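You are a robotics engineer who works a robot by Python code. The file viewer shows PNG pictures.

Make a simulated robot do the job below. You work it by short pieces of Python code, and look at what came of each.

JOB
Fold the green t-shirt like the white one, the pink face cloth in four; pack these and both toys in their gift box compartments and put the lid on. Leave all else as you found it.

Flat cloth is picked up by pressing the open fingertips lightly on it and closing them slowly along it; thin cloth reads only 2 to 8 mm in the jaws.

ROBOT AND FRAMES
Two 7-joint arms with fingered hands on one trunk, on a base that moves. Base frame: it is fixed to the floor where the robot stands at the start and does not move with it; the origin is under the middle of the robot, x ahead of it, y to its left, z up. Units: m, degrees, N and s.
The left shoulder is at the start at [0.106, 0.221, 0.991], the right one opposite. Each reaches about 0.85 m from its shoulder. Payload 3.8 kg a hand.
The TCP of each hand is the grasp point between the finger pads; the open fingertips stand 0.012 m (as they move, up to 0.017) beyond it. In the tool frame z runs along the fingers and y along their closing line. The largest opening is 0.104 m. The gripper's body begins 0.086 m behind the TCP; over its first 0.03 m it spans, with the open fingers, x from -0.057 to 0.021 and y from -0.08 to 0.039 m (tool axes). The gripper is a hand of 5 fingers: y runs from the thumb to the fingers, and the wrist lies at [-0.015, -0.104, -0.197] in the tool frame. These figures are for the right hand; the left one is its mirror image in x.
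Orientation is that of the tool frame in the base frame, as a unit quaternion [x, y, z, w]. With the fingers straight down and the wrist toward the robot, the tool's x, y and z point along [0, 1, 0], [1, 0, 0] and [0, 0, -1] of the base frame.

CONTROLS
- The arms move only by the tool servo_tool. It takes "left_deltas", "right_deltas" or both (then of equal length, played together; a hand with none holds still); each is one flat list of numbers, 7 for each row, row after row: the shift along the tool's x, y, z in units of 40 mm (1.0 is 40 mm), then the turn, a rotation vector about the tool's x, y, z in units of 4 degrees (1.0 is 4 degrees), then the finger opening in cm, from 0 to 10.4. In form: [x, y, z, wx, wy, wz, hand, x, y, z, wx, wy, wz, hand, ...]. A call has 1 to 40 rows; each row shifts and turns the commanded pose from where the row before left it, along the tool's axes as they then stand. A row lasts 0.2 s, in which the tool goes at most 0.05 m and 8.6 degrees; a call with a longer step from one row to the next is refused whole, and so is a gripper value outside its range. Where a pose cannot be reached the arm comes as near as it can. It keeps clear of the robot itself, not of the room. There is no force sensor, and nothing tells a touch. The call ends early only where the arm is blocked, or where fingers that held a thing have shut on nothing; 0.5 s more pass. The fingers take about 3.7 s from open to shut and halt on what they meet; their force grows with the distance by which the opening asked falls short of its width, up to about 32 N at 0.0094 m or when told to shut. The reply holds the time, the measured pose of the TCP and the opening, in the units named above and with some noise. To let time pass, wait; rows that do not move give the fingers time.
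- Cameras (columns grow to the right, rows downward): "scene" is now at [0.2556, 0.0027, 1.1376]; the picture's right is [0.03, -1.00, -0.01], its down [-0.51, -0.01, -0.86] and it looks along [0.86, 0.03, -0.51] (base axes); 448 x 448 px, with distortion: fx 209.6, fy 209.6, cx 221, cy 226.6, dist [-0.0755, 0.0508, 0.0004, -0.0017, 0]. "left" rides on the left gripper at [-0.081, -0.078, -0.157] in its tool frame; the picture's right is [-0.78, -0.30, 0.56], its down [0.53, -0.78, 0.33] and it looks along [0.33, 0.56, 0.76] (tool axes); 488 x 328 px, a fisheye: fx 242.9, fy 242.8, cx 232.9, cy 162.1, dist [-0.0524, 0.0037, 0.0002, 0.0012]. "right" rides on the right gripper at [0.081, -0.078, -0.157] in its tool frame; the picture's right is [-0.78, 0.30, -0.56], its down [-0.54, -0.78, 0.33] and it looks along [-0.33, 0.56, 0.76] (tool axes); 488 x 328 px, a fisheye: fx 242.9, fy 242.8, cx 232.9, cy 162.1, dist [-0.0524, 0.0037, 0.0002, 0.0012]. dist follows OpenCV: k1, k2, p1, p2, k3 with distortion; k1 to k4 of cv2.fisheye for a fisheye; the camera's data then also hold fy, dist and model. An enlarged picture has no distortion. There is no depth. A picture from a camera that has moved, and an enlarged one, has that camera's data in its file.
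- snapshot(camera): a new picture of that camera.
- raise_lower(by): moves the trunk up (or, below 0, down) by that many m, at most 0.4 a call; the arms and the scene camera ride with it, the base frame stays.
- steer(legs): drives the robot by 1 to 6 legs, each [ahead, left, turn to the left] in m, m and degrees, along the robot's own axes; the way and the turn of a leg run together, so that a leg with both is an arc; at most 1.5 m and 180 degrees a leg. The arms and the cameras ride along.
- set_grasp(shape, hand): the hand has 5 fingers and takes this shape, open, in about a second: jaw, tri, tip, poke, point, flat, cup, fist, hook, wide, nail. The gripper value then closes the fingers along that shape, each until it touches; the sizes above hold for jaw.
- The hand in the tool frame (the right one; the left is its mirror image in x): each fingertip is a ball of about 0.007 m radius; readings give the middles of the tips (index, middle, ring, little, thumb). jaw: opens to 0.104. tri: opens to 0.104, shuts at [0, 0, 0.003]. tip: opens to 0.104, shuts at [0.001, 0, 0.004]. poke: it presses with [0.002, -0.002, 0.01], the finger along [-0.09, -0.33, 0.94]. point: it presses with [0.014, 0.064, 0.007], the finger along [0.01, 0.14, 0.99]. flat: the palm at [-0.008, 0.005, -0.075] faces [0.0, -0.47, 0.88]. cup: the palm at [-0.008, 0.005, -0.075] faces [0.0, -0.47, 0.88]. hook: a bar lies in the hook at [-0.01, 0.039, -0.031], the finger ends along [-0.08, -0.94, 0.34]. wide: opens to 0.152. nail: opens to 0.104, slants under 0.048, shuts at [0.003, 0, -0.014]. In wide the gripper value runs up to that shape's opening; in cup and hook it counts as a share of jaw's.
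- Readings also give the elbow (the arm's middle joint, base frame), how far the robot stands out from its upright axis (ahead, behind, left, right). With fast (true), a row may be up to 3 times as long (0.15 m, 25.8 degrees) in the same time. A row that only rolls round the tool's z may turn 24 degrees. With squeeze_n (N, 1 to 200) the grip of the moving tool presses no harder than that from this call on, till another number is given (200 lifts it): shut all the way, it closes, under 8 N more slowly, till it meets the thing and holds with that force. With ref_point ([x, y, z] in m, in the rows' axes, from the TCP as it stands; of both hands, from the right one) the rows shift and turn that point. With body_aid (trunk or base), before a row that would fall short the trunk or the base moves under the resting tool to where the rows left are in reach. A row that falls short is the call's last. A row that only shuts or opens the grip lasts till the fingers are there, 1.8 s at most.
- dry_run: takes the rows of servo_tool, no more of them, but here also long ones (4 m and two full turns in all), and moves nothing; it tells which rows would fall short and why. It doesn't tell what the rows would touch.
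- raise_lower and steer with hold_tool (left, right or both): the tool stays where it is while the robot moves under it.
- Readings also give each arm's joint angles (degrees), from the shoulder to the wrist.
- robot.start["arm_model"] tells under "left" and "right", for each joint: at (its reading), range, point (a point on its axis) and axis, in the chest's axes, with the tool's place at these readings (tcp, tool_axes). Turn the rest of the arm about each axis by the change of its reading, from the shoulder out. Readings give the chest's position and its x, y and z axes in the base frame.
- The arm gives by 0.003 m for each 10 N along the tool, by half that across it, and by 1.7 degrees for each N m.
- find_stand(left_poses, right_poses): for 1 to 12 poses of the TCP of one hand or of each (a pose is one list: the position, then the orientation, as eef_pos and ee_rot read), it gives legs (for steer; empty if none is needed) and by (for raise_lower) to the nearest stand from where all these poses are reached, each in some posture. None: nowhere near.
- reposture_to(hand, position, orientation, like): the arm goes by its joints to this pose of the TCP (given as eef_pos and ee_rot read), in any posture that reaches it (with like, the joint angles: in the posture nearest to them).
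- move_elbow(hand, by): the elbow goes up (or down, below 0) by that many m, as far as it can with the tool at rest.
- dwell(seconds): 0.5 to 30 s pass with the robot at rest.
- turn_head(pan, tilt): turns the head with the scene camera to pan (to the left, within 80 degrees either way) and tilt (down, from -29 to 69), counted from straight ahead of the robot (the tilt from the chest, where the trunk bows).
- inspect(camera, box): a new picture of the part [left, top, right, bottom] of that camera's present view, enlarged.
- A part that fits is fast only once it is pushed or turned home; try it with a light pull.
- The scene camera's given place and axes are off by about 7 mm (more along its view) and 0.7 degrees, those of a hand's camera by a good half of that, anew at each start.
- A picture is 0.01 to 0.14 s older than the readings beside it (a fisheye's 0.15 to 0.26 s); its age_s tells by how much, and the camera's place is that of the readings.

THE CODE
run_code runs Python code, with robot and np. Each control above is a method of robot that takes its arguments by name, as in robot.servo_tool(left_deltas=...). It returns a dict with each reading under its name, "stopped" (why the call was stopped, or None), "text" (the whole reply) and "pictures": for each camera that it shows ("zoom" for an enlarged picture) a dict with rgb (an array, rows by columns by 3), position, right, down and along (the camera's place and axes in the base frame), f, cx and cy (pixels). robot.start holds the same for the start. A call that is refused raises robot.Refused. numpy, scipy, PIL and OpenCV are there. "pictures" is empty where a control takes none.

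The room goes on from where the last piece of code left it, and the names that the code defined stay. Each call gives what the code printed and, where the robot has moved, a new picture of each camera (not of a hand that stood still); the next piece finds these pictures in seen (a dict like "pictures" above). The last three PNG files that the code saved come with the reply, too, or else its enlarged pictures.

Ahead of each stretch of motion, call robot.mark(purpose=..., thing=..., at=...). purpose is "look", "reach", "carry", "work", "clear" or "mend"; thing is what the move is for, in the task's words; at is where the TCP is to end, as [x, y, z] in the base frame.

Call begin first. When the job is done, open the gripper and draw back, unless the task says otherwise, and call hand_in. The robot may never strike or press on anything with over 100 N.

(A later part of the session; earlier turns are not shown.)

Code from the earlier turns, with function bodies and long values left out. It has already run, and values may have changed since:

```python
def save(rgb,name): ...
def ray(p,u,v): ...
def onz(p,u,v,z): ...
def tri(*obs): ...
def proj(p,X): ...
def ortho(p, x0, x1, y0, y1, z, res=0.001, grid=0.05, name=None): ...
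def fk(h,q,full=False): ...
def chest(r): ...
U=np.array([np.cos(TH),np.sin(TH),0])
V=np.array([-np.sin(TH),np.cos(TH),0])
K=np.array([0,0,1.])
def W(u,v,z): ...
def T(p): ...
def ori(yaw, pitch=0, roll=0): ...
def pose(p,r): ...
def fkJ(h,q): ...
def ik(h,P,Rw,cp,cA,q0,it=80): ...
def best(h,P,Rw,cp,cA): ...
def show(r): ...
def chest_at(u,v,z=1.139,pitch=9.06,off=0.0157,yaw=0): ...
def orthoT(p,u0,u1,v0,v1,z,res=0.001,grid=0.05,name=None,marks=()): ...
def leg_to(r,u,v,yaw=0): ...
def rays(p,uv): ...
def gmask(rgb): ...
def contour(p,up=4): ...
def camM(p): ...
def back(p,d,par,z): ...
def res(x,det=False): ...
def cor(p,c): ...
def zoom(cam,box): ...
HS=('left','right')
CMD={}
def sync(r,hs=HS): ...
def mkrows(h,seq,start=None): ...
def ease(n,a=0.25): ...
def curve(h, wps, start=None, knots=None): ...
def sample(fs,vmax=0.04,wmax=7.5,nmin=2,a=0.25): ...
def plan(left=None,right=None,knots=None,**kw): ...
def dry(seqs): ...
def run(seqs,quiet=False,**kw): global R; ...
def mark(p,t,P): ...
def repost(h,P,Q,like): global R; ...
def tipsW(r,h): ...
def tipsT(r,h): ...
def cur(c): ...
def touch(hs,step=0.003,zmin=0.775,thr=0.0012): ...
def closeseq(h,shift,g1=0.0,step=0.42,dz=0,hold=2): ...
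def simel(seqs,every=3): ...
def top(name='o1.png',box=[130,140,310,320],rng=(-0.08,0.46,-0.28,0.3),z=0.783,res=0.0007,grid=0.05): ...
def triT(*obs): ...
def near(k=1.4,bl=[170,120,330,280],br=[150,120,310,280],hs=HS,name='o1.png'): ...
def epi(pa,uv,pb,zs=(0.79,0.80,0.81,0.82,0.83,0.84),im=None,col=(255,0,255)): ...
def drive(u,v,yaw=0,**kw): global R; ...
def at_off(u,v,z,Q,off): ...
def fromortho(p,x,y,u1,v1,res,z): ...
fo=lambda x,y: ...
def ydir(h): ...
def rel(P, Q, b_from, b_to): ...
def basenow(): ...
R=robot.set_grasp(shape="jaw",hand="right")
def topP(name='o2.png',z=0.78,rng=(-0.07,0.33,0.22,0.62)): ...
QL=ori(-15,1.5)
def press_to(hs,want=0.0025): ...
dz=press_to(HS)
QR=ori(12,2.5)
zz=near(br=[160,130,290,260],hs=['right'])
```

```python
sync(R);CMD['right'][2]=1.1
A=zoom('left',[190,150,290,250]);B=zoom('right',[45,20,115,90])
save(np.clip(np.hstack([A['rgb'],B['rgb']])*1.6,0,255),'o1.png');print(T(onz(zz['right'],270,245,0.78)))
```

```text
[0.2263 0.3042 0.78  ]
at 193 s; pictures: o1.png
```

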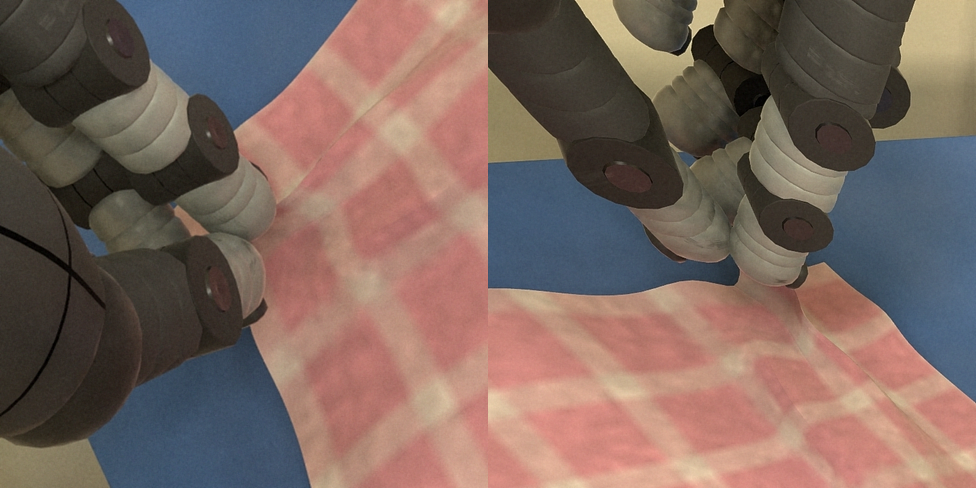

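```python
QL=ori(-13,1.3);QR=ori(14,1.3)
run(plan(left=[(W(0.195,0.531,0.812),QL,4.2)],right=[(W(0.191,0.321,0.812),QR,4.2)],nmin=9,a=0.02))
zz=near(bl=[160,110,360,310],br=[120,110,320,310])
a=orthoT(zz['left'],0.14,0.28,0.46,0.6,0.78,res=0.0004,grid=0.02,marks=tipsT(R,'left'));b=orthoT(zz['right'],0.14,0.28,0.26,0.40,0.78,res=0.0004,grid=0.02,marks=tipsT(R,'right'))
save(np.hstack([a,b]),'o2.png')
```

```text
left t 195.1 T [0.1947 0.5305 0.8122] err mm [-0.3 -0.5  0.2] rot [0.  0.1 0.1] w 0.0419 
   tips [[-0.0052, 0.0279, 0.004], [0.0115, 0.0285, 0.0041], [0.029, 0.0294, 0.0002], [0.0003, -0.0292, 0.0023]] 
   q [58.3, 25.1, -47.5, 77.2, 49.6, -61.5, -0.9] elb [-0.232  0.617  0.971]
right t 195.1 T [0.191  0.3215 0.8119] err mm [-0.   0.5 -0.1] rot [ 0.1  0.  -0.2] w 0.0413 
   tips [[0.0059, 0.0283, 0.0039], [-0.0144, 0.0287, 0.0048], [-0.0285, 0.0277, -0.0005], [-0.0003, -0.0295, 0.0028]] 
   q [49.4, 31.8, -52.6, 104.6, 18.1, -84.4, 59.4] elb [-0.012 -0.028  0.948]
at 195 s; pictures: scene, right, left, o1.png, o2.png
```

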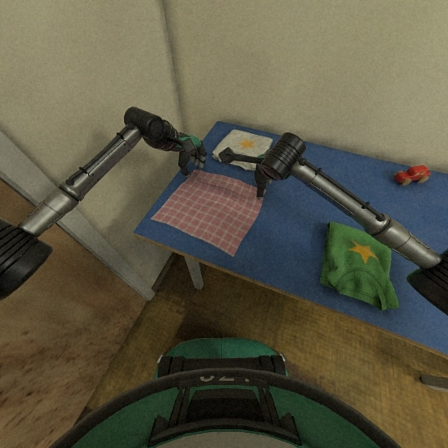

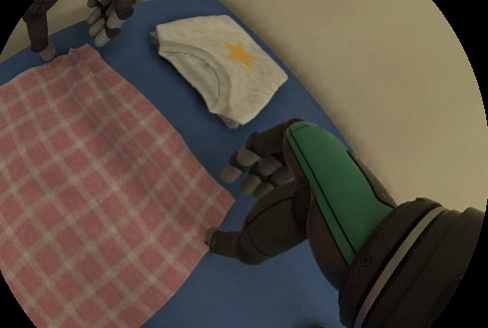

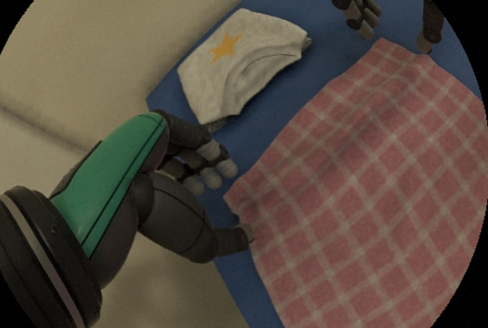

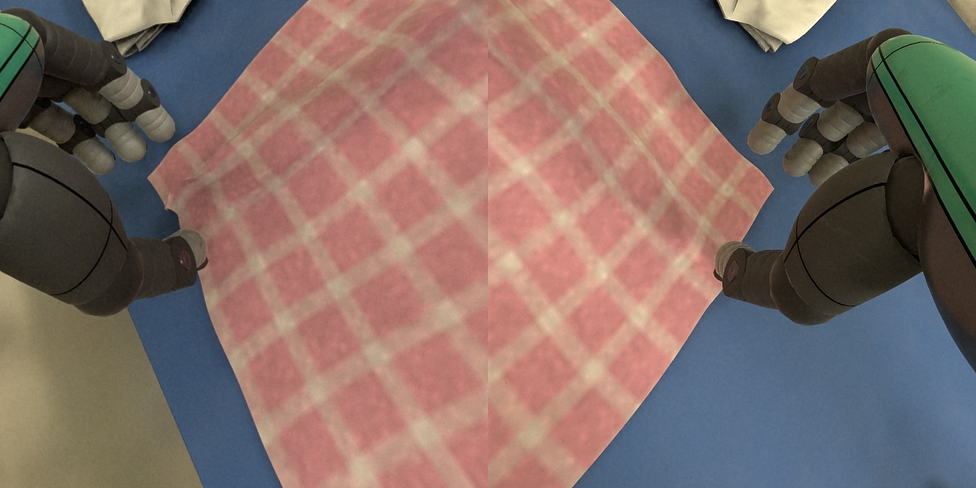

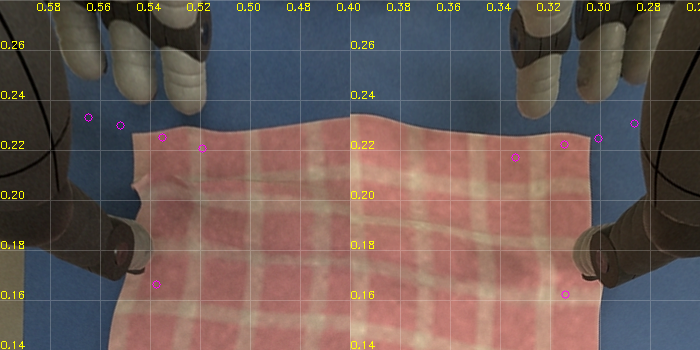

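```python
run(plan(left=[(W(0.191,0.529,0.7868),QL,4.2)],right=[(W(0.1895,0.3225,0.7852),QR,4.2)],vmax=0.007))
run({'left':closeseq('left',-U*0.006,g1=1.2,step=0.33,hold=0),'right':closeseq('right',-U*0.006,g1=1.2,step=0.33,hold=0)},squeeze_n=8)
zz=near(bl=[180,140,290,250],br=[170,140,280,250])
A=zoom('left',[350,5,450,105]);B=zoom('right',[30,5,130,105]);save(np.clip(np.hstack([A['rgb'],B['rgb']])*1.6,0,255),'o2.png')
```

```text
left t 196.6 T [0.1909 0.5288 0.7899] err mm [-0.1 -0.2  3.1] rot [-0.1  0.3  0.1] w 0.0429 
   tips [[-0.0052, 0.0279, 0.004], [0.0115, 0.0285, 0.0041], [0.029, 0.0294, 0.0002], [0.0025, -0.0286, 0.0011]] 
   q [56.3, 24.8, -48.1, 76.2, 48.6, -58.9, -1.4] elb [-0.237  0.614  0.963]
right t 196.6 T [0.1898 0.3227 0.7886] err mm [0.3 0.2 3.4] rot [ 0.1  0.  -0.2] w 0.0424 
   tips [[0.0059, 0.0283, 0.0039], [-0.0139, 0.0291, 0.004], [-0.0285, 0.0277, -0.0005], [-0.0001, -0.0291, 0.0024]] 
   q [47.6, 31.2, -53.6, 102.4, 16.2, -81.5, 60.1] elb [-0.018 -0.027  0.941]
left t 200.3 T [0.1853 0.5291 0.7886] err mm [0.3 0.1 1.8] rot [-0.1  0.1  0.1] w 0.0138 
   tips [[-0.0057, 0.0101, 0.0025], [0.0114, 0.0129, 0.0034], [0.0269, 0.0087, -0.0004], [-0.0004, -0.0065, -0.0002]] 
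   q [55.3, 25.9, -47.8, 78.0, 48.5, -58.9, -0.9] elb [-0.242  0.618  0.961]
right t 200.3 T [0.1838 0.3226 0.7869] err mm [0.3 0.1 1.7] rot [-0.2  0.  -0.2] w 0.0155 
   tips [[0.0059, 0.0125, 0.0021], [-0.0115, 0.0139, 0.0036], [-0.0279, 0.0108, 0.0], [0.0008, -0.0048, -0.0005]] 
   q [46.9, 31.5, -53.9, 103.7, 15.3, -81.8, 60.8] elb [-0.02  -0.029  0.939]
at 200 s; pictures: scene, right, left, o1.png, o2.png
```

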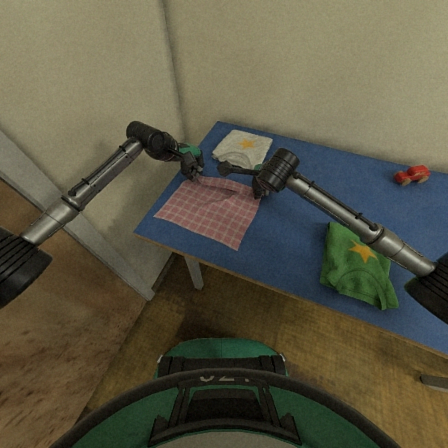

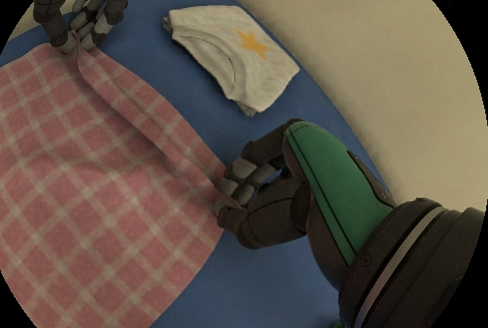

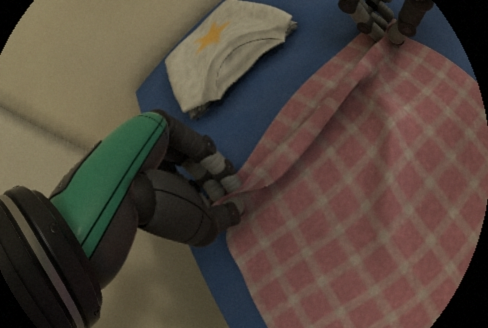

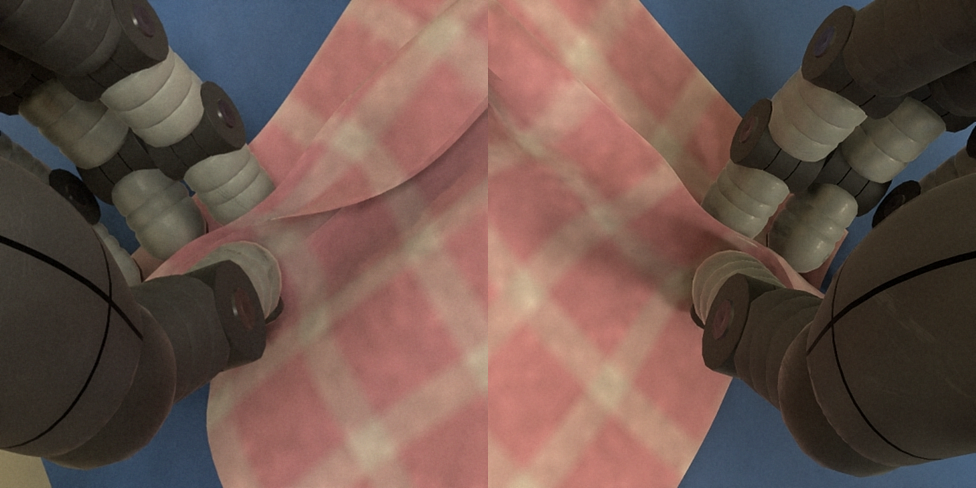

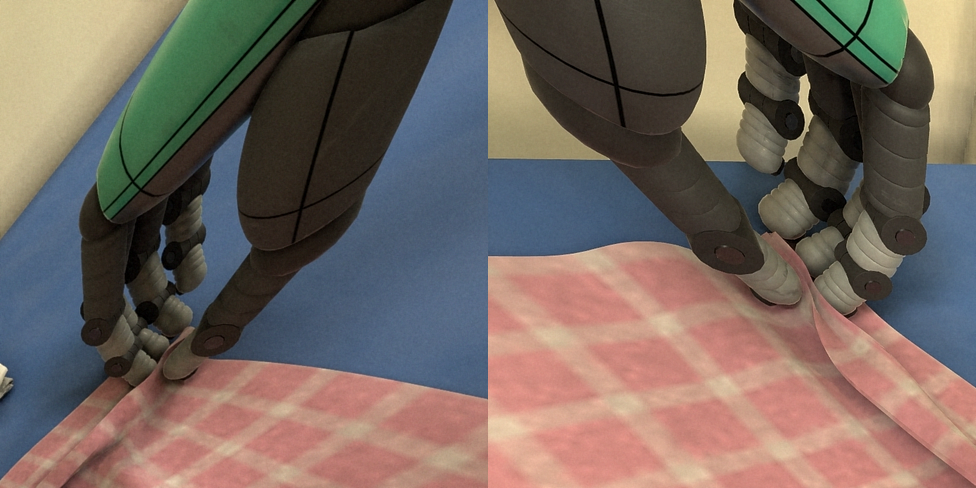

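```python
run({'left':closeseq('left',-U*0.003,step=0.4,hold=3),'right':closeseq('right',-U*0.003,step=0.4,hold=3)},squeeze_n=8)
if not R['stopped']: run(plan(left=[(W(0.176,0.527,0.82),ori(-13,3),0)],right=[(W(0.175,0.3245,0.82),ori(14,3),0)],vmax=0.007))
zz=near(bl=[160,110,360,310],br=[120,110,320,310]);topP();
```

```text
left t 201.6 T [0.1821 0.529  0.7891] err mm [ 0.1 -0.   2.3] rot [-0.2  0.1  0.1] w 0.0101 
   tips [[-0.0057, 0.0101, 0.0025], [0.0111, 0.0113, 0.002], [0.0272, 0.0064, 0.0007], [0.0, -0.005, 0.0004]] 
   q [54.8, 26.5, -47.7, 79.1, 48.4, -59.0, -0.4] elb [-0.245  0.619  0.96 ]
right t 201.6 T [0.1809 0.3225 0.787 ] err mm [0.4 0.  1.8] rot [-0.2  0.  -0.2] w 0.0114 
   tips [[0.0059, 0.0118, 0.0029], [-0.0109, 0.0133, 0.0033], [-0.0283, 0.0091, 0.0], [0.0008, -0.0048, -0.0005]] 
   q [46.7, 31.6, -53.9, 104.2, 15.1, -82.1, 61.1] elb [-0.02  -0.03   0.938]
left t 203.3 T [0.1755 0.5278 0.8199] err mm [-0.5  0.8 -0.1] rot [ 0.2 -0.1  0.1] w 0.0099 
   tips [[-0.0057, 0.0101, 0.0025], [0.0111, 0.0105, 0.0037], [0.0272, 0.0064, 0.0007], [0.0, -0.005, 0.0004]] 
   q [55.0, 28.9, -46.1, 84.9, 49.0, -61.8, 1.7] elb [-0.253  0.629  0.964]
right t 203.3 T [0.1751 0.3238 0.8193] err mm [ 0.1 -0.7 -0.7] rot [ 0.1  0.2 -0.1] w 0.0109 
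   tips [[0.0059, 0.0118, 0.0029], [-0.0115, 0.0121, 0.0049], [-0.0283, 0.0091, 0.0], [0.0008, -0.0048, -0.0005]] 
   q [47.8, 31.9, -52.5, 108.7, 15.4, -86.4, 61.1] elb [-0.016 -0.03   0.943]
at 204 s; pictures: scene, right, left, o1.png, o2.png
```

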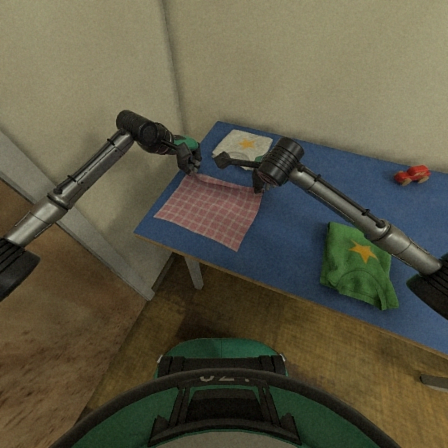

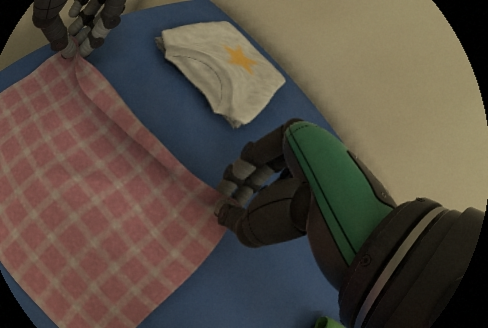

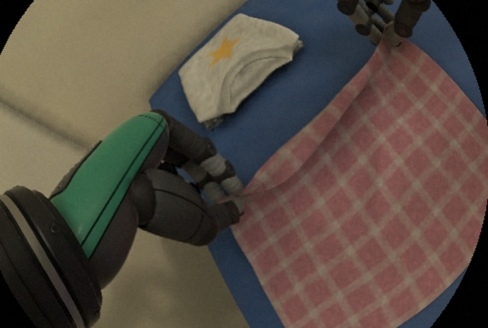

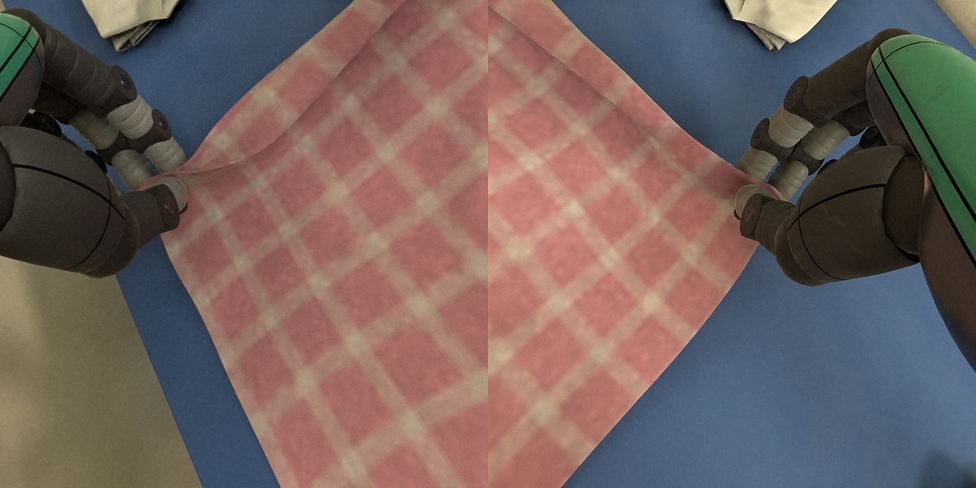

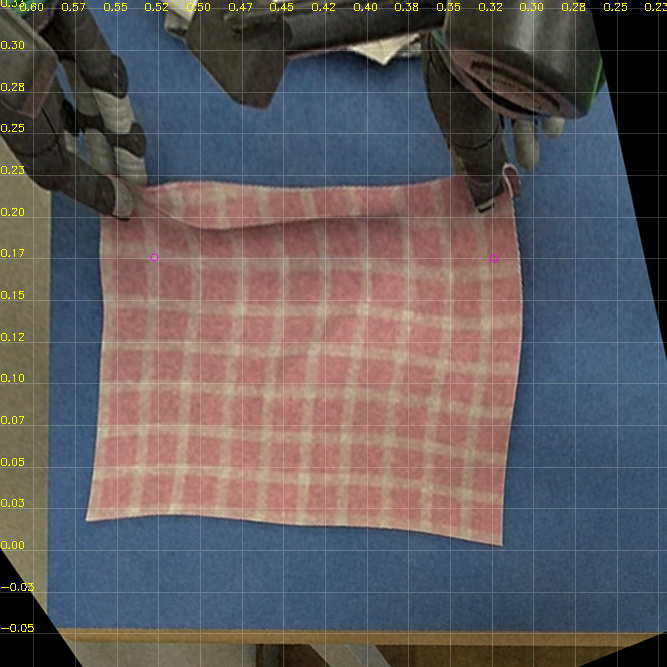

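```python
mark("work","pink face cloth",W(0.068,0.542,0.80))
sq=plan(left=[(W(0.142,0.532,0.856),ori(-14,12),0),(W(0.095,0.538,0.842),ori(-15,22),0),(W(0.068,0.542,0.803),ori(-16,30),0)],
        right=[(W(0.133,0.328,0.856),ori(13,12),0),(W(0.082,0.333,0.842),ori(12,22),0),(W(0.053,0.336,0.803),ori(11,30),0)],knots=[0,0.35,0.68,1],vmax=0.013)
simel(sq);dry(sq);run(sq)
zz=near(bl=[170,60,430,320],br=[60,60,320,320]);topP();
```

```text
left elbow min z 0.956 end [-0.43   0.674  0.963] margin 31 err 0.2 q [ 20.  55. -35. 112.  52. -19.  -1.]
right elbow min z 0.903 end [-0.063 -0.037  0.903] margin 17 err 0.2 q [ 37.  31. -78. 123. -33. -96.  85.]
dry 18 every row is in reach
left fingertips at the last pose, as now bent (base frame): [[0.599, 0.395, 0.805], [0.603, 0.411, 0.805], [0.6, 0.428, 0.806], [0.598, 0.443, 0.818], [0.585, 0.402, 0.799]]
right fingertips at the last pose, as now bent (base frame): [[0.611, 0.204, 0.805], [0.618, 0.189, 0.805], [0.619, 0.171, 0.807], [0.619, 0.155, 0.818], [0.599, 0.195, 0.801]]
left t 207.6 T [0.0678 0.5422 0.803 ] err mm [-0.2  0.2  0. ] rot [0.  0.1 0. ] w 0.0099 
   tips [[-0.0057, 0.0101, 0.0025], [0.0111, 0.0105, 0.0037], [0.0272, 0.0064, 0.0007], [-0.0008, -0.0054, 0.0006]] 
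   q [19.5, 55.1, -34.0, 112.3, 51.8, -19.4, -1.5] elb [-0.431  0.673  0.961]
right t 207.6 T [0.0533 0.3356 0.8028] err mm [ 0.3 -0.4 -0.2] rot [ 0.2  0.1 -0.2] w 0.0109 
   tips [[0.0059, 0.0118, 0.0029], [-0.0109, 0.0119, 0.0025], [-0.0283, 0.0091, 0.0], [0.0008, -0.0048, -0.0005]] 
   q [37.6, 30.8, -78.1, 123.3, -32.8, -96.2, 84.6] elb [-0.062 -0.037  0.904]
at 208 s; pictures: scene, right, left, o1.png, o2.png
```

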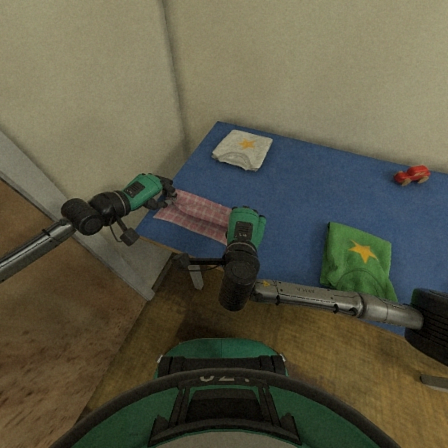

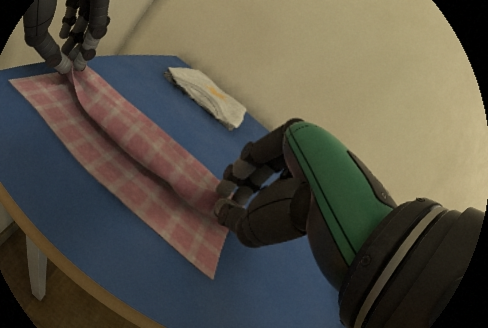

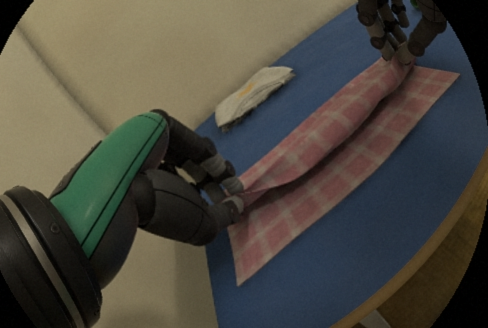

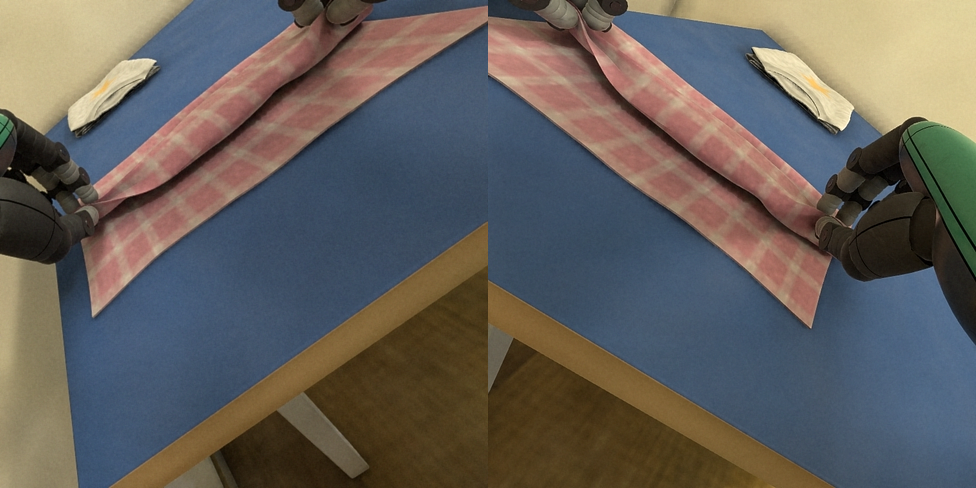

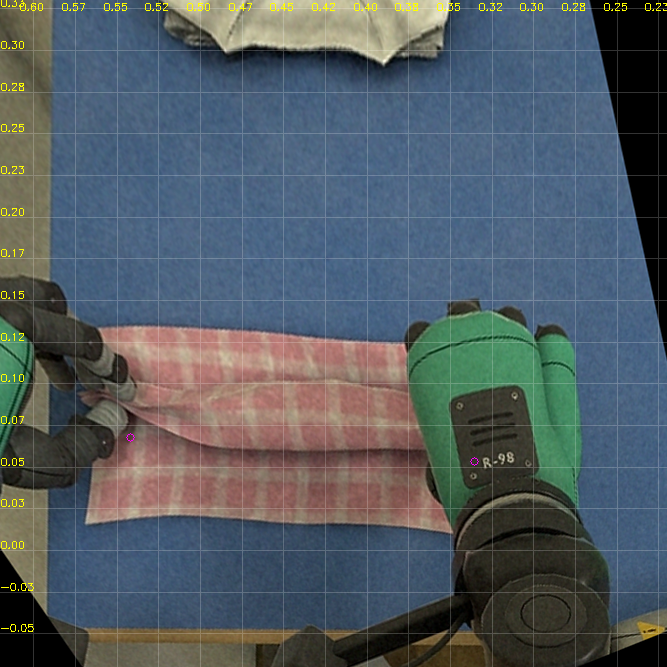

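```python
Q1=ori(-16,26);Q2=ori(11,26)
Q3=ori(-14,2);Q4=ori(11,2)
offL=np.array([0.002,0.0205,0.004]);offR=np.array([-0.002,0.0205,0.004])
sq=plan(left=[(W(0.068,0.542,0.806),Q1,2.2),(at_off(0.092,0.540,0.822,Q3,offL),Q3,2.6)],right=[(W(0.053,0.336,0.806),Q2,2.2),(at_off(0.078,0.338,0.822,Q4,offR),Q4,2.6)],knots=[0,0.35,1],nmin=10,vmax=0.008)
simel(sq);run(sq)
zz=near(bl=[180,130,320,270],br=[150,130,290,270]);topP();print(tipsT(R,'left'),tipsT(R,'right'))
```

```text
left elbow min z 0.961 end [-0.346  0.672  0.965] margin 31 err 0.2 q [ 42.  46. -40. 109.  52. -64.   6.]
right elbow min z 0.904 end [-0.045 -0.011  0.912] margin 11 err 0.1 q [  41.   26.  -58.  123.    5. -104.   71.]
left t 210.0 T [0.072  0.5432 0.8252] err mm [ 0.5  0.1 -0.1] rot [ 0.  -0.1  0.2] w 0.0237 
   tips [[-0.0062, 0.0198, 0.0044], [0.0111, 0.0206, 0.0045], [0.0273, 0.0201, 0.0001], [-0.0004, -0.0199, 0.0037]] 
   q [41.8, 46.1, -39.8, 108.9, 52.2, -63.6, 6.3] elb [-0.345  0.673  0.964]
right t 210.0 T [0.0572 0.3357 0.8247] err mm [-0.2 -0.3 -0.6] rot [-0.   0.3 -0. ] w 0.0259 
   tips [[0.006, 0.02, 0.0042], [-0.0107, 0.02, 0.0036], [-0.0282, 0.021, -0.0004], [0.001, -0.0206, 0.0032]] 
   q [41.2, 26.7, -58.4, 123.8, 4.9, -103.4, 71.1] elb [-0.043 -0.013  0.912]
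[[0.0898 0.5322 0.8215]
 [0.0948 0.5488 0.8214]
 [0.0982 0.5647 0.8258]
 [0.1044 0.5786 0.8382]
 [0.0527 0.5476 0.8208]] [[0.0758 0.3455 0.8212]
 [0.079  0.3291 0.8217]
 [0.0832 0.312  0.8257]
 [0.0873 0.2977 0.8376]
 [0.0369 0.3328 0.8208]]
at 210 s; pictures: scene, right, left, o1.png, o2.png
```

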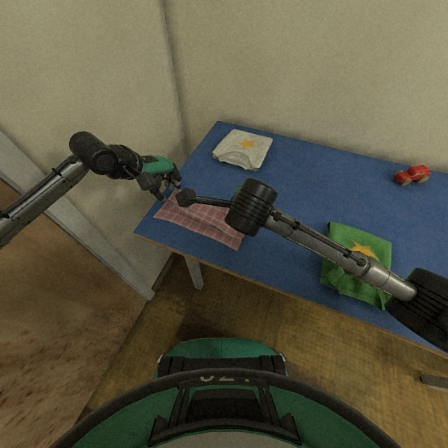

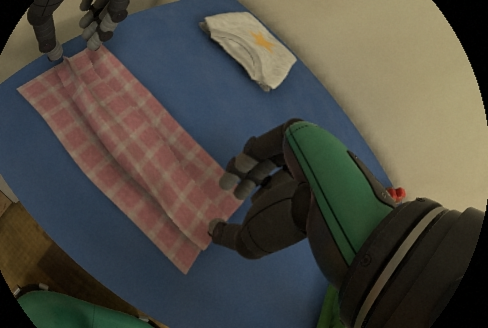

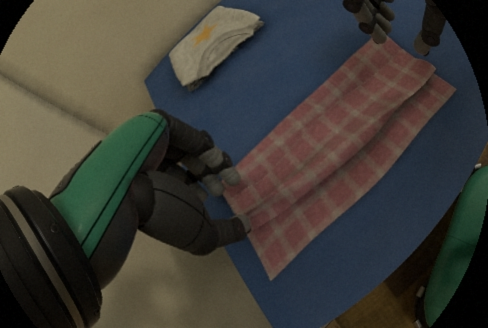

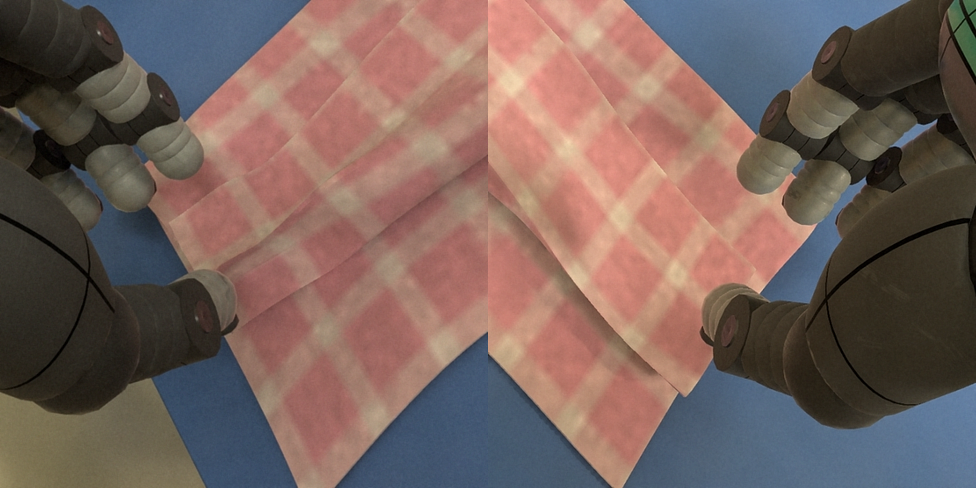

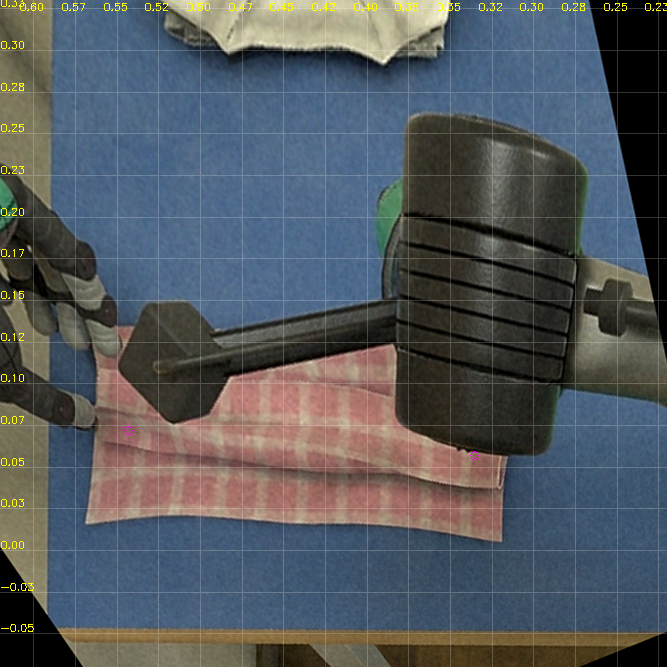

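```python
a=orthoT(zz['left'],0.0,0.15,0.46,0.6,0.786,res=0.0003,grid=0.02,marks=tipsT(R,'left'));b=orthoT(zz['right'],0.0,0.15,0.28,0.42,0.786,res=0.0003,grid=0.02,marks=tipsT(R,'right'))
save(np.hstack([a,b]),'o1.png')
A=zoom('left',[350,10,470,130]);B=zoom('right',[10,20,130,140]);save(np.clip(np.hstack([A['rgb'],B['rgb']])*1.5,0,255),'o2.png')
```

```text
at 210 s; pictures: o1.png, o2.png
```

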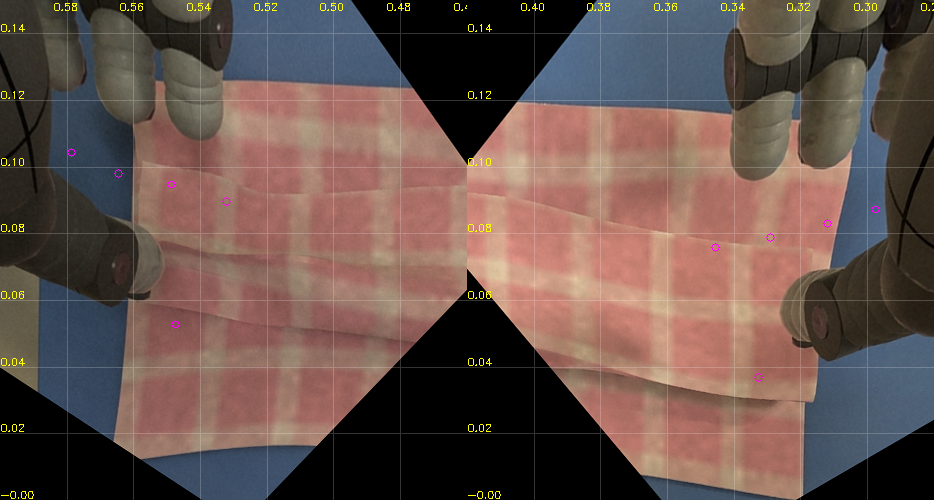

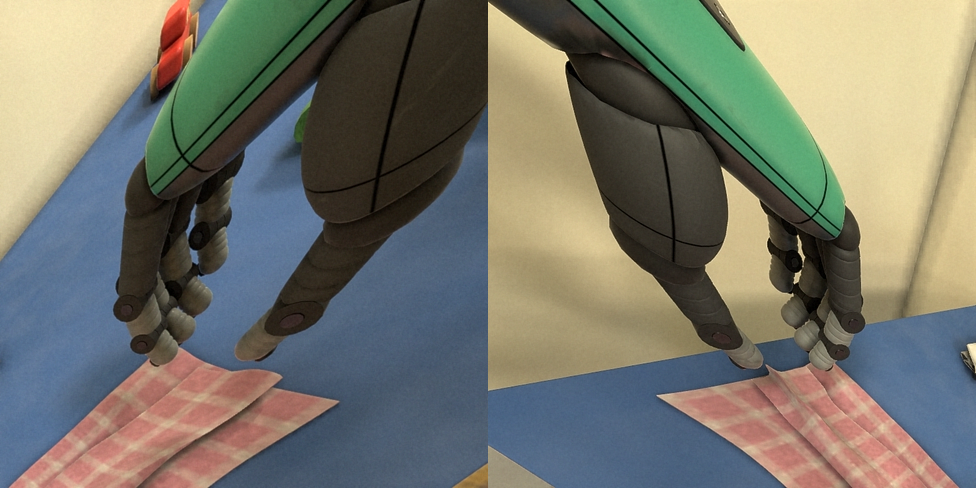

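```python
offL=np.array([0.002,0.035,0.004]);offR=np.array([-0.002,0.035,0.004])
Q3=ori(-10,-4);Q4=ori(8,-4)
sq=plan(left=[(at_off(0.0925,0.541,0.803,Q3,offL),Q3,5.5),(at_off(0.0925,0.541,0.7875,Q3,offL),Q3,5.5)],right=[(at_off(0.0745,0.335,0.803,Q4,offR),Q4,5.5),(at_off(0.0745,0.335,0.786,Q4,offR),Q4,5.5)],knots=[0,0.6,1],nmin=10,vmax=0.008)
simel(sq);run(sq)
sq=plan(left=[(at_off(0.0625,0.543,0.7875,Q3,offL),Q3,5.5)],right=[(at_off(0.0445,0.336,0.786,Q4,offR),Q4,5.5)],vmax=0.005)
run(sq)
zz=near(bl=[180,110,340,270],br=[130,110,290,270]);topP()
A=zoom('left',[330,10,470,150]);B=zoom('right',[10,10,150,150]);save(np.clip(np.hstack([A['rgb'],B['rgb']])*1.5,0,255),'o3.png')
```

```text
left elbow min z 0.958 end [-0.342  0.667  0.958] margin 35 err 0.1 q [ 41.  45. -42. 107.  48. -68.  11.]
right elbow min z 0.901 end [-0.056 -0.01   0.901] margin 8 err 0.1 q [  38.   25.  -58.  121.    7. -104.   73.]
left t 212.5 T [0.0583 0.5458 0.7946] err mm [0.3 0.7 0.7] rot [-0.3  0.1  0.3] w 0.0546 
   tips [[-0.0059, 0.0342, 0.0033], [0.0109, 0.0341, 0.0033], [0.028, 0.0354, 0.0002], [0.0003, -0.035, 0.0029]] 
   q [41.1, 44.9, -42.1, 107.3, 48.3, -67.2, 10.8] elb [-0.343  0.667  0.958]
right t 212.5 T [0.0396 0.332  0.7933] err mm [-0.4 -0.2  0.9] rot [-0.2  0.1 -0.2] w 0.0541 
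   tips [[0.0063, 0.0343, 0.0033], [-0.0104, 0.0349, 0.0042], [-0.0268, 0.0349, 0.0], [-0.0004, -0.0351, 0.0033]] 
   q [37.8, 25.2, -57.9, 121.1, 6.4, -104.0, 73.1] elb [-0.057 -0.012  0.9  ]
left t 214.5 T [0.0285 0.5478 0.7946] err mm [0.5 0.8 0.7] rot [-0.4  0.1  0.2] w 0.0547 
   tips [[-0.0059, 0.0342, 0.0033], [0.0109, 0.0341, 0.0033], [0.028, 0.0354, 0.0002], [0.0001, -0.0361, 0.0034]] 
   q [37.5, 50.8, -41.3, 113.5, 49.2, -65.4, 13.2] elb [-0.372  0.679  0.969]
right t 214.5 T [0.0103 0.3327 0.7934] err mm [ 0.4 -0.5  1. ] rot [-0.3  0.1 -0.2] w 0.0541 
   tips [[0.0063, 0.0343, 0.0033], [-0.0108, 0.0337, 0.0044], [-0.0268, 0.0349, 0.0], [-0.0004, -0.0351, 0.0033]] 
   q [36.9, 24.5, -61.2, 124.1, 4.3, -106.9, 76.1] elb [-0.063 -0.009  0.897]
at 215 s; pictures: scene, right, left, o1.png, o2.png, o3.png
```

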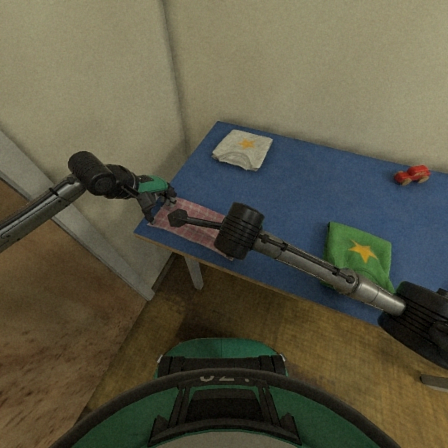

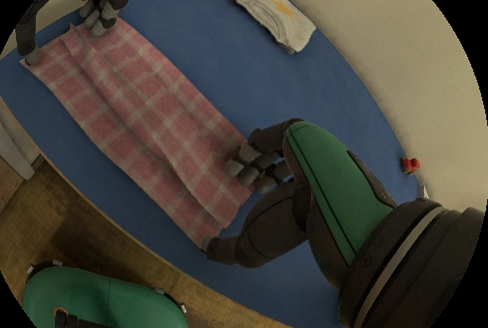

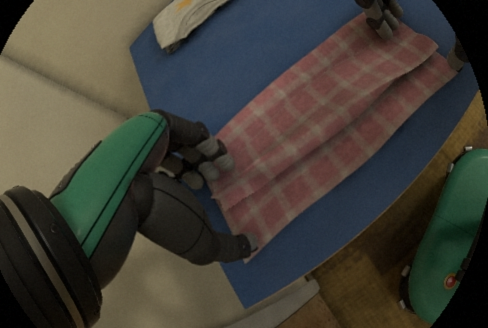

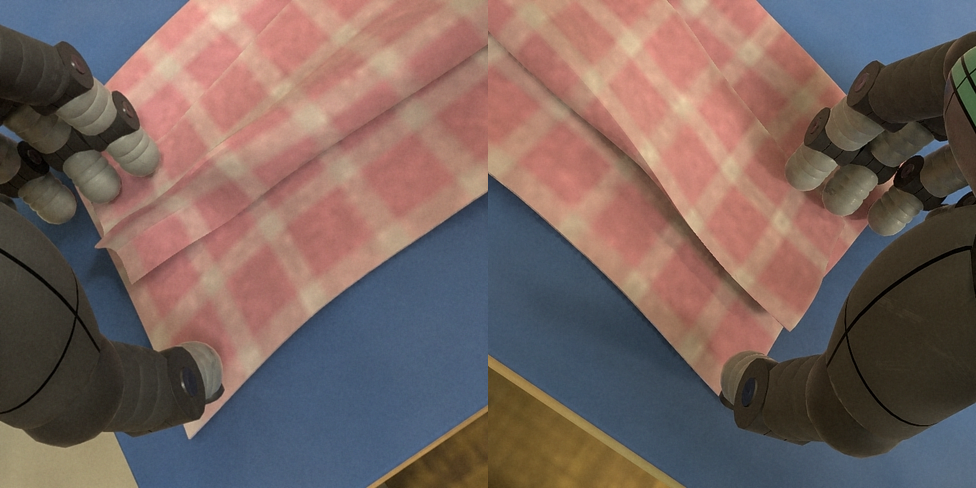

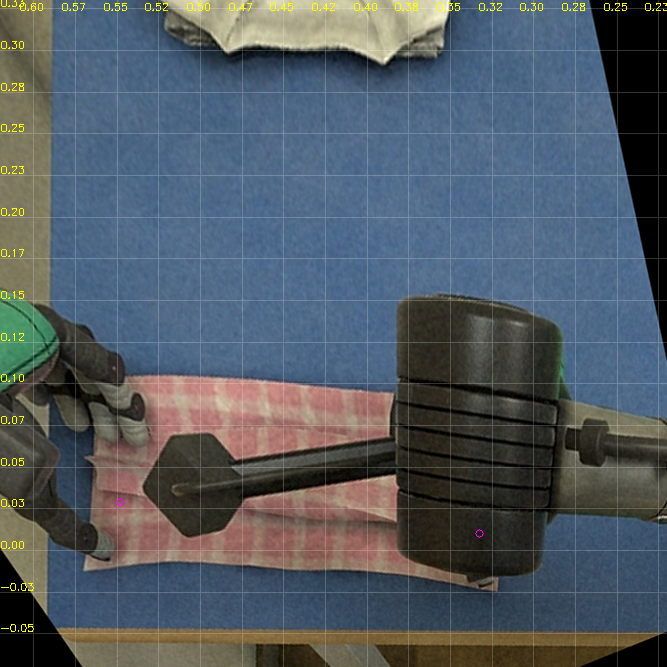

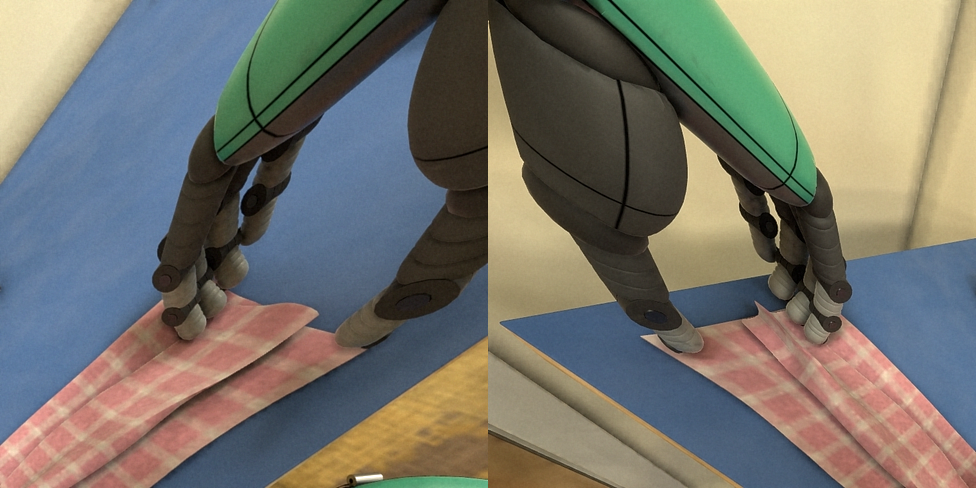

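```python
mark("mend","pink face cloth",W(0.088,0.54,0.79))
QL=ori(-14,0);QR=ori(11,0)
sq=plan(left=[(CMD['left'][0]+K*0.014,Q3,5.0),(W(0.086,0.538,0.815),QL,2.2)],right=[(CMD['right'][0]+K*0.014,Q4,5.0),(W(0.072,0.333,0.815),QR,2.2)],knots=[0,0.25,1],nmin=10,vmax=0.012)
run(sq)
zz=near(bl=[170,120,340,290],br=[130,120,300,290])
a=orthoT(zz['left'],-0.02,0.13,0.46,0.6,0.785,res=0.0003,grid=0.02,marks=tipsT(R,'left'));b=orthoT(zz['right'],-0.02,0.13,0.28,0.42,0.785,res=0.0003,grid=0.02,marks=tipsT(R,'right'))
save(np.hstack([a,b]),'o2.png')
```

```text
left t 217.6 T [0.0864 0.5388 0.8146] err mm [ 0.4  0.8 -0.4] rot [ 0.2 -0.  -0.2] w 0.0235 
   tips [[-0.0062, 0.0167, 0.0041], [0.0107, 0.0181, 0.0037], [0.0286, 0.0184, -0.0003], [-0.0001, -0.0162, 0.0023]] 
   q [44.8, 42.5, -42.6, 104.3, 50.9, -65.1, 6.4] elb [-0.325  0.664  0.961]
right t 217.6 T [0.0722 0.3327 0.815 ] err mm [ 0.2 -0.3  0. ] rot [0.1 0.1 0.3] w 0.0237 
   tips [[0.0065, 0.016, 0.0026], [-0.0115, 0.0184, 0.0023], [-0.0277, 0.019, 0.0002], [0.0013, -0.0146, 0.0016]] 
   q [40.8, 26.9, -56.0, 120.7, 7.6, -101.2, 69.2] elb [-0.044 -0.015  0.912]
at 218 s; pictures: scene, right, left, o1.png, o2.png
```

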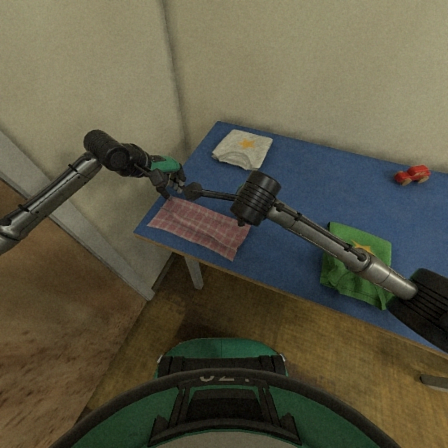

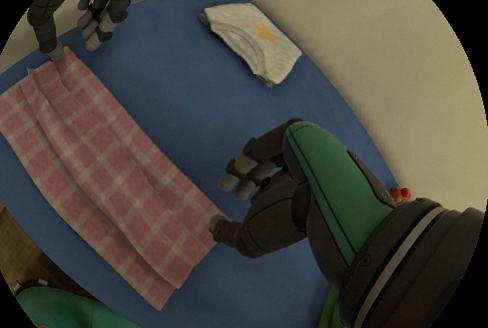

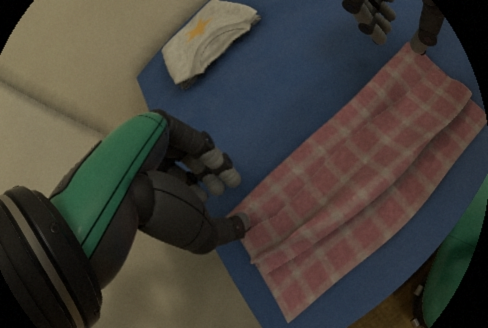

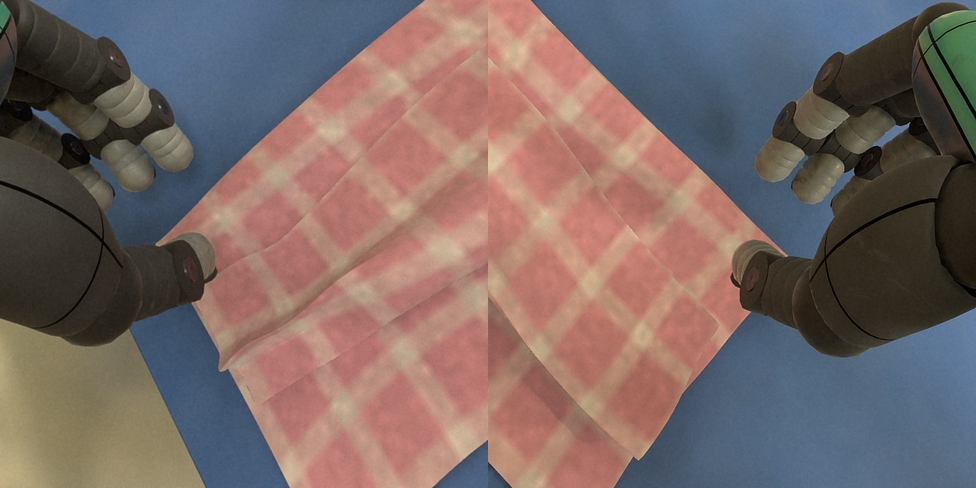

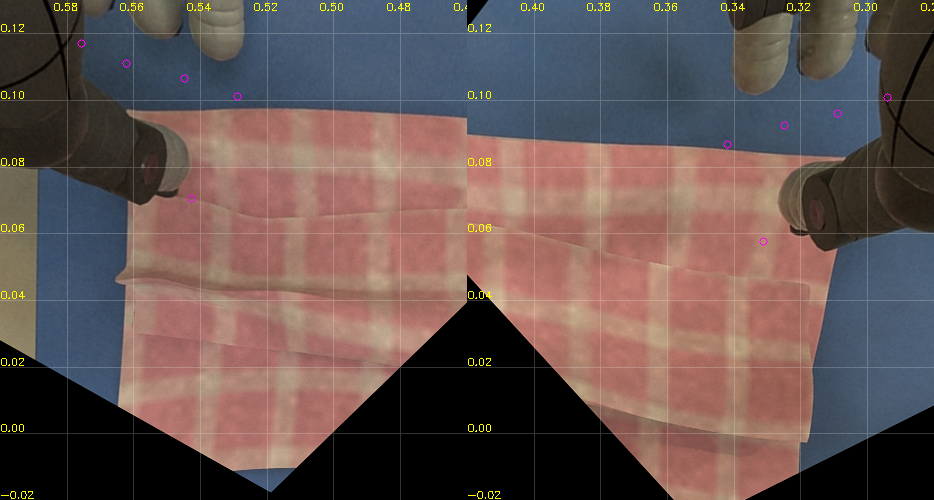

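```python
QL=ori(-12,-1);QR=ori(9,-1)
run(plan(left=[(W(0.0895,0.523,0.80),QL,2.2),(W(0.0895,0.523,0.7875),QL,2.2)],right=[(W(0.073,0.335,0.80),QR,2.2),(W(0.073,0.335,0.786),QR,2.2)],vmax=0.007))
run({'left':closeseq('left',-U*0.006,step=0.32,hold=3),'right':closeseq('right',-U*0.006,step=0.32,hold=3)},squeeze_n=8)
zz=near(bl=[180,140,290,250],br=[170,140,280,250])
A=zoom('left',[350,5,450,105]);B=zoom('right',[40,10,140,110]);save(np.clip(np.hstack([A['rgb'],B['rgb']])*1.6,0,255),'o2.png')
```

```text
left t 219.5 T [0.0897 0.5233 0.79  ] err mm [0.2 0.3 2.5] rot [-0.4  0.1  0.1] w 0.0232 
   tips [[-0.0055, 0.0179, 0.0039], [0.011, 0.0178, 0.0043], [0.0286, 0.0184, -0.0003], [-0.0001, -0.0188, 0.0028]] 
   q [43.4, 39.7, -44.8, 102.8, 45.8, -63.9, 9.6] elb [-0.32   0.653  0.95 ]
right t 219.5 T [0.0731 0.3346 0.7894] err mm [ 0.1 -0.4  3.4] rot [-0.2  0.1 -0.1] w 0.0213 
   tips [[0.0066, 0.0184, 0.0035], [-0.0111, 0.0183, 0.0041], [-0.0277, 0.019, 0.0002], [-0.0003, -0.0179, 0.0028]] 
   q [39.8, 26.7, -57.7, 117.3, 6.3, -98.6, 71.6] elb [-0.048 -0.015  0.909]
left t 222.6 T [0.0839 0.5226 0.7889] err mm [ 0.4 -0.4  1.4] rot [-0.5 -0.   0.1] w 0.0091 
   tips [[-0.0045, 0.0105, 0.0032], [0.011, 0.009, 0.0032], [0.0286, 0.0072, 0.0001], [-0.0013, -0.0035, 0.0008]] 
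   q [42.5, 40.6, -44.5, 104.1, 45.8, -63.7, 10.0] elb [-0.326  0.655  0.95 ]
right t 222.6 T [0.0682 0.3344 0.7878] err mm [ 1.2 -0.6  1.8] rot [-0.1  0.2  0.1] w 0.0091 
   tips [[0.0063, 0.0097, 0.0032], [-0.0103, 0.0094, 0.0024], [-0.0283, 0.0078, 0.0], [0.0011, -0.0047, 0.001]] 
   q [39.2, 26.6, -58.1, 117.9, 5.5, -98.9, 72.2] elb [-0.05  -0.015  0.907]
at 223 s; pictures: scene, right, left, o1.png, o2.png
```

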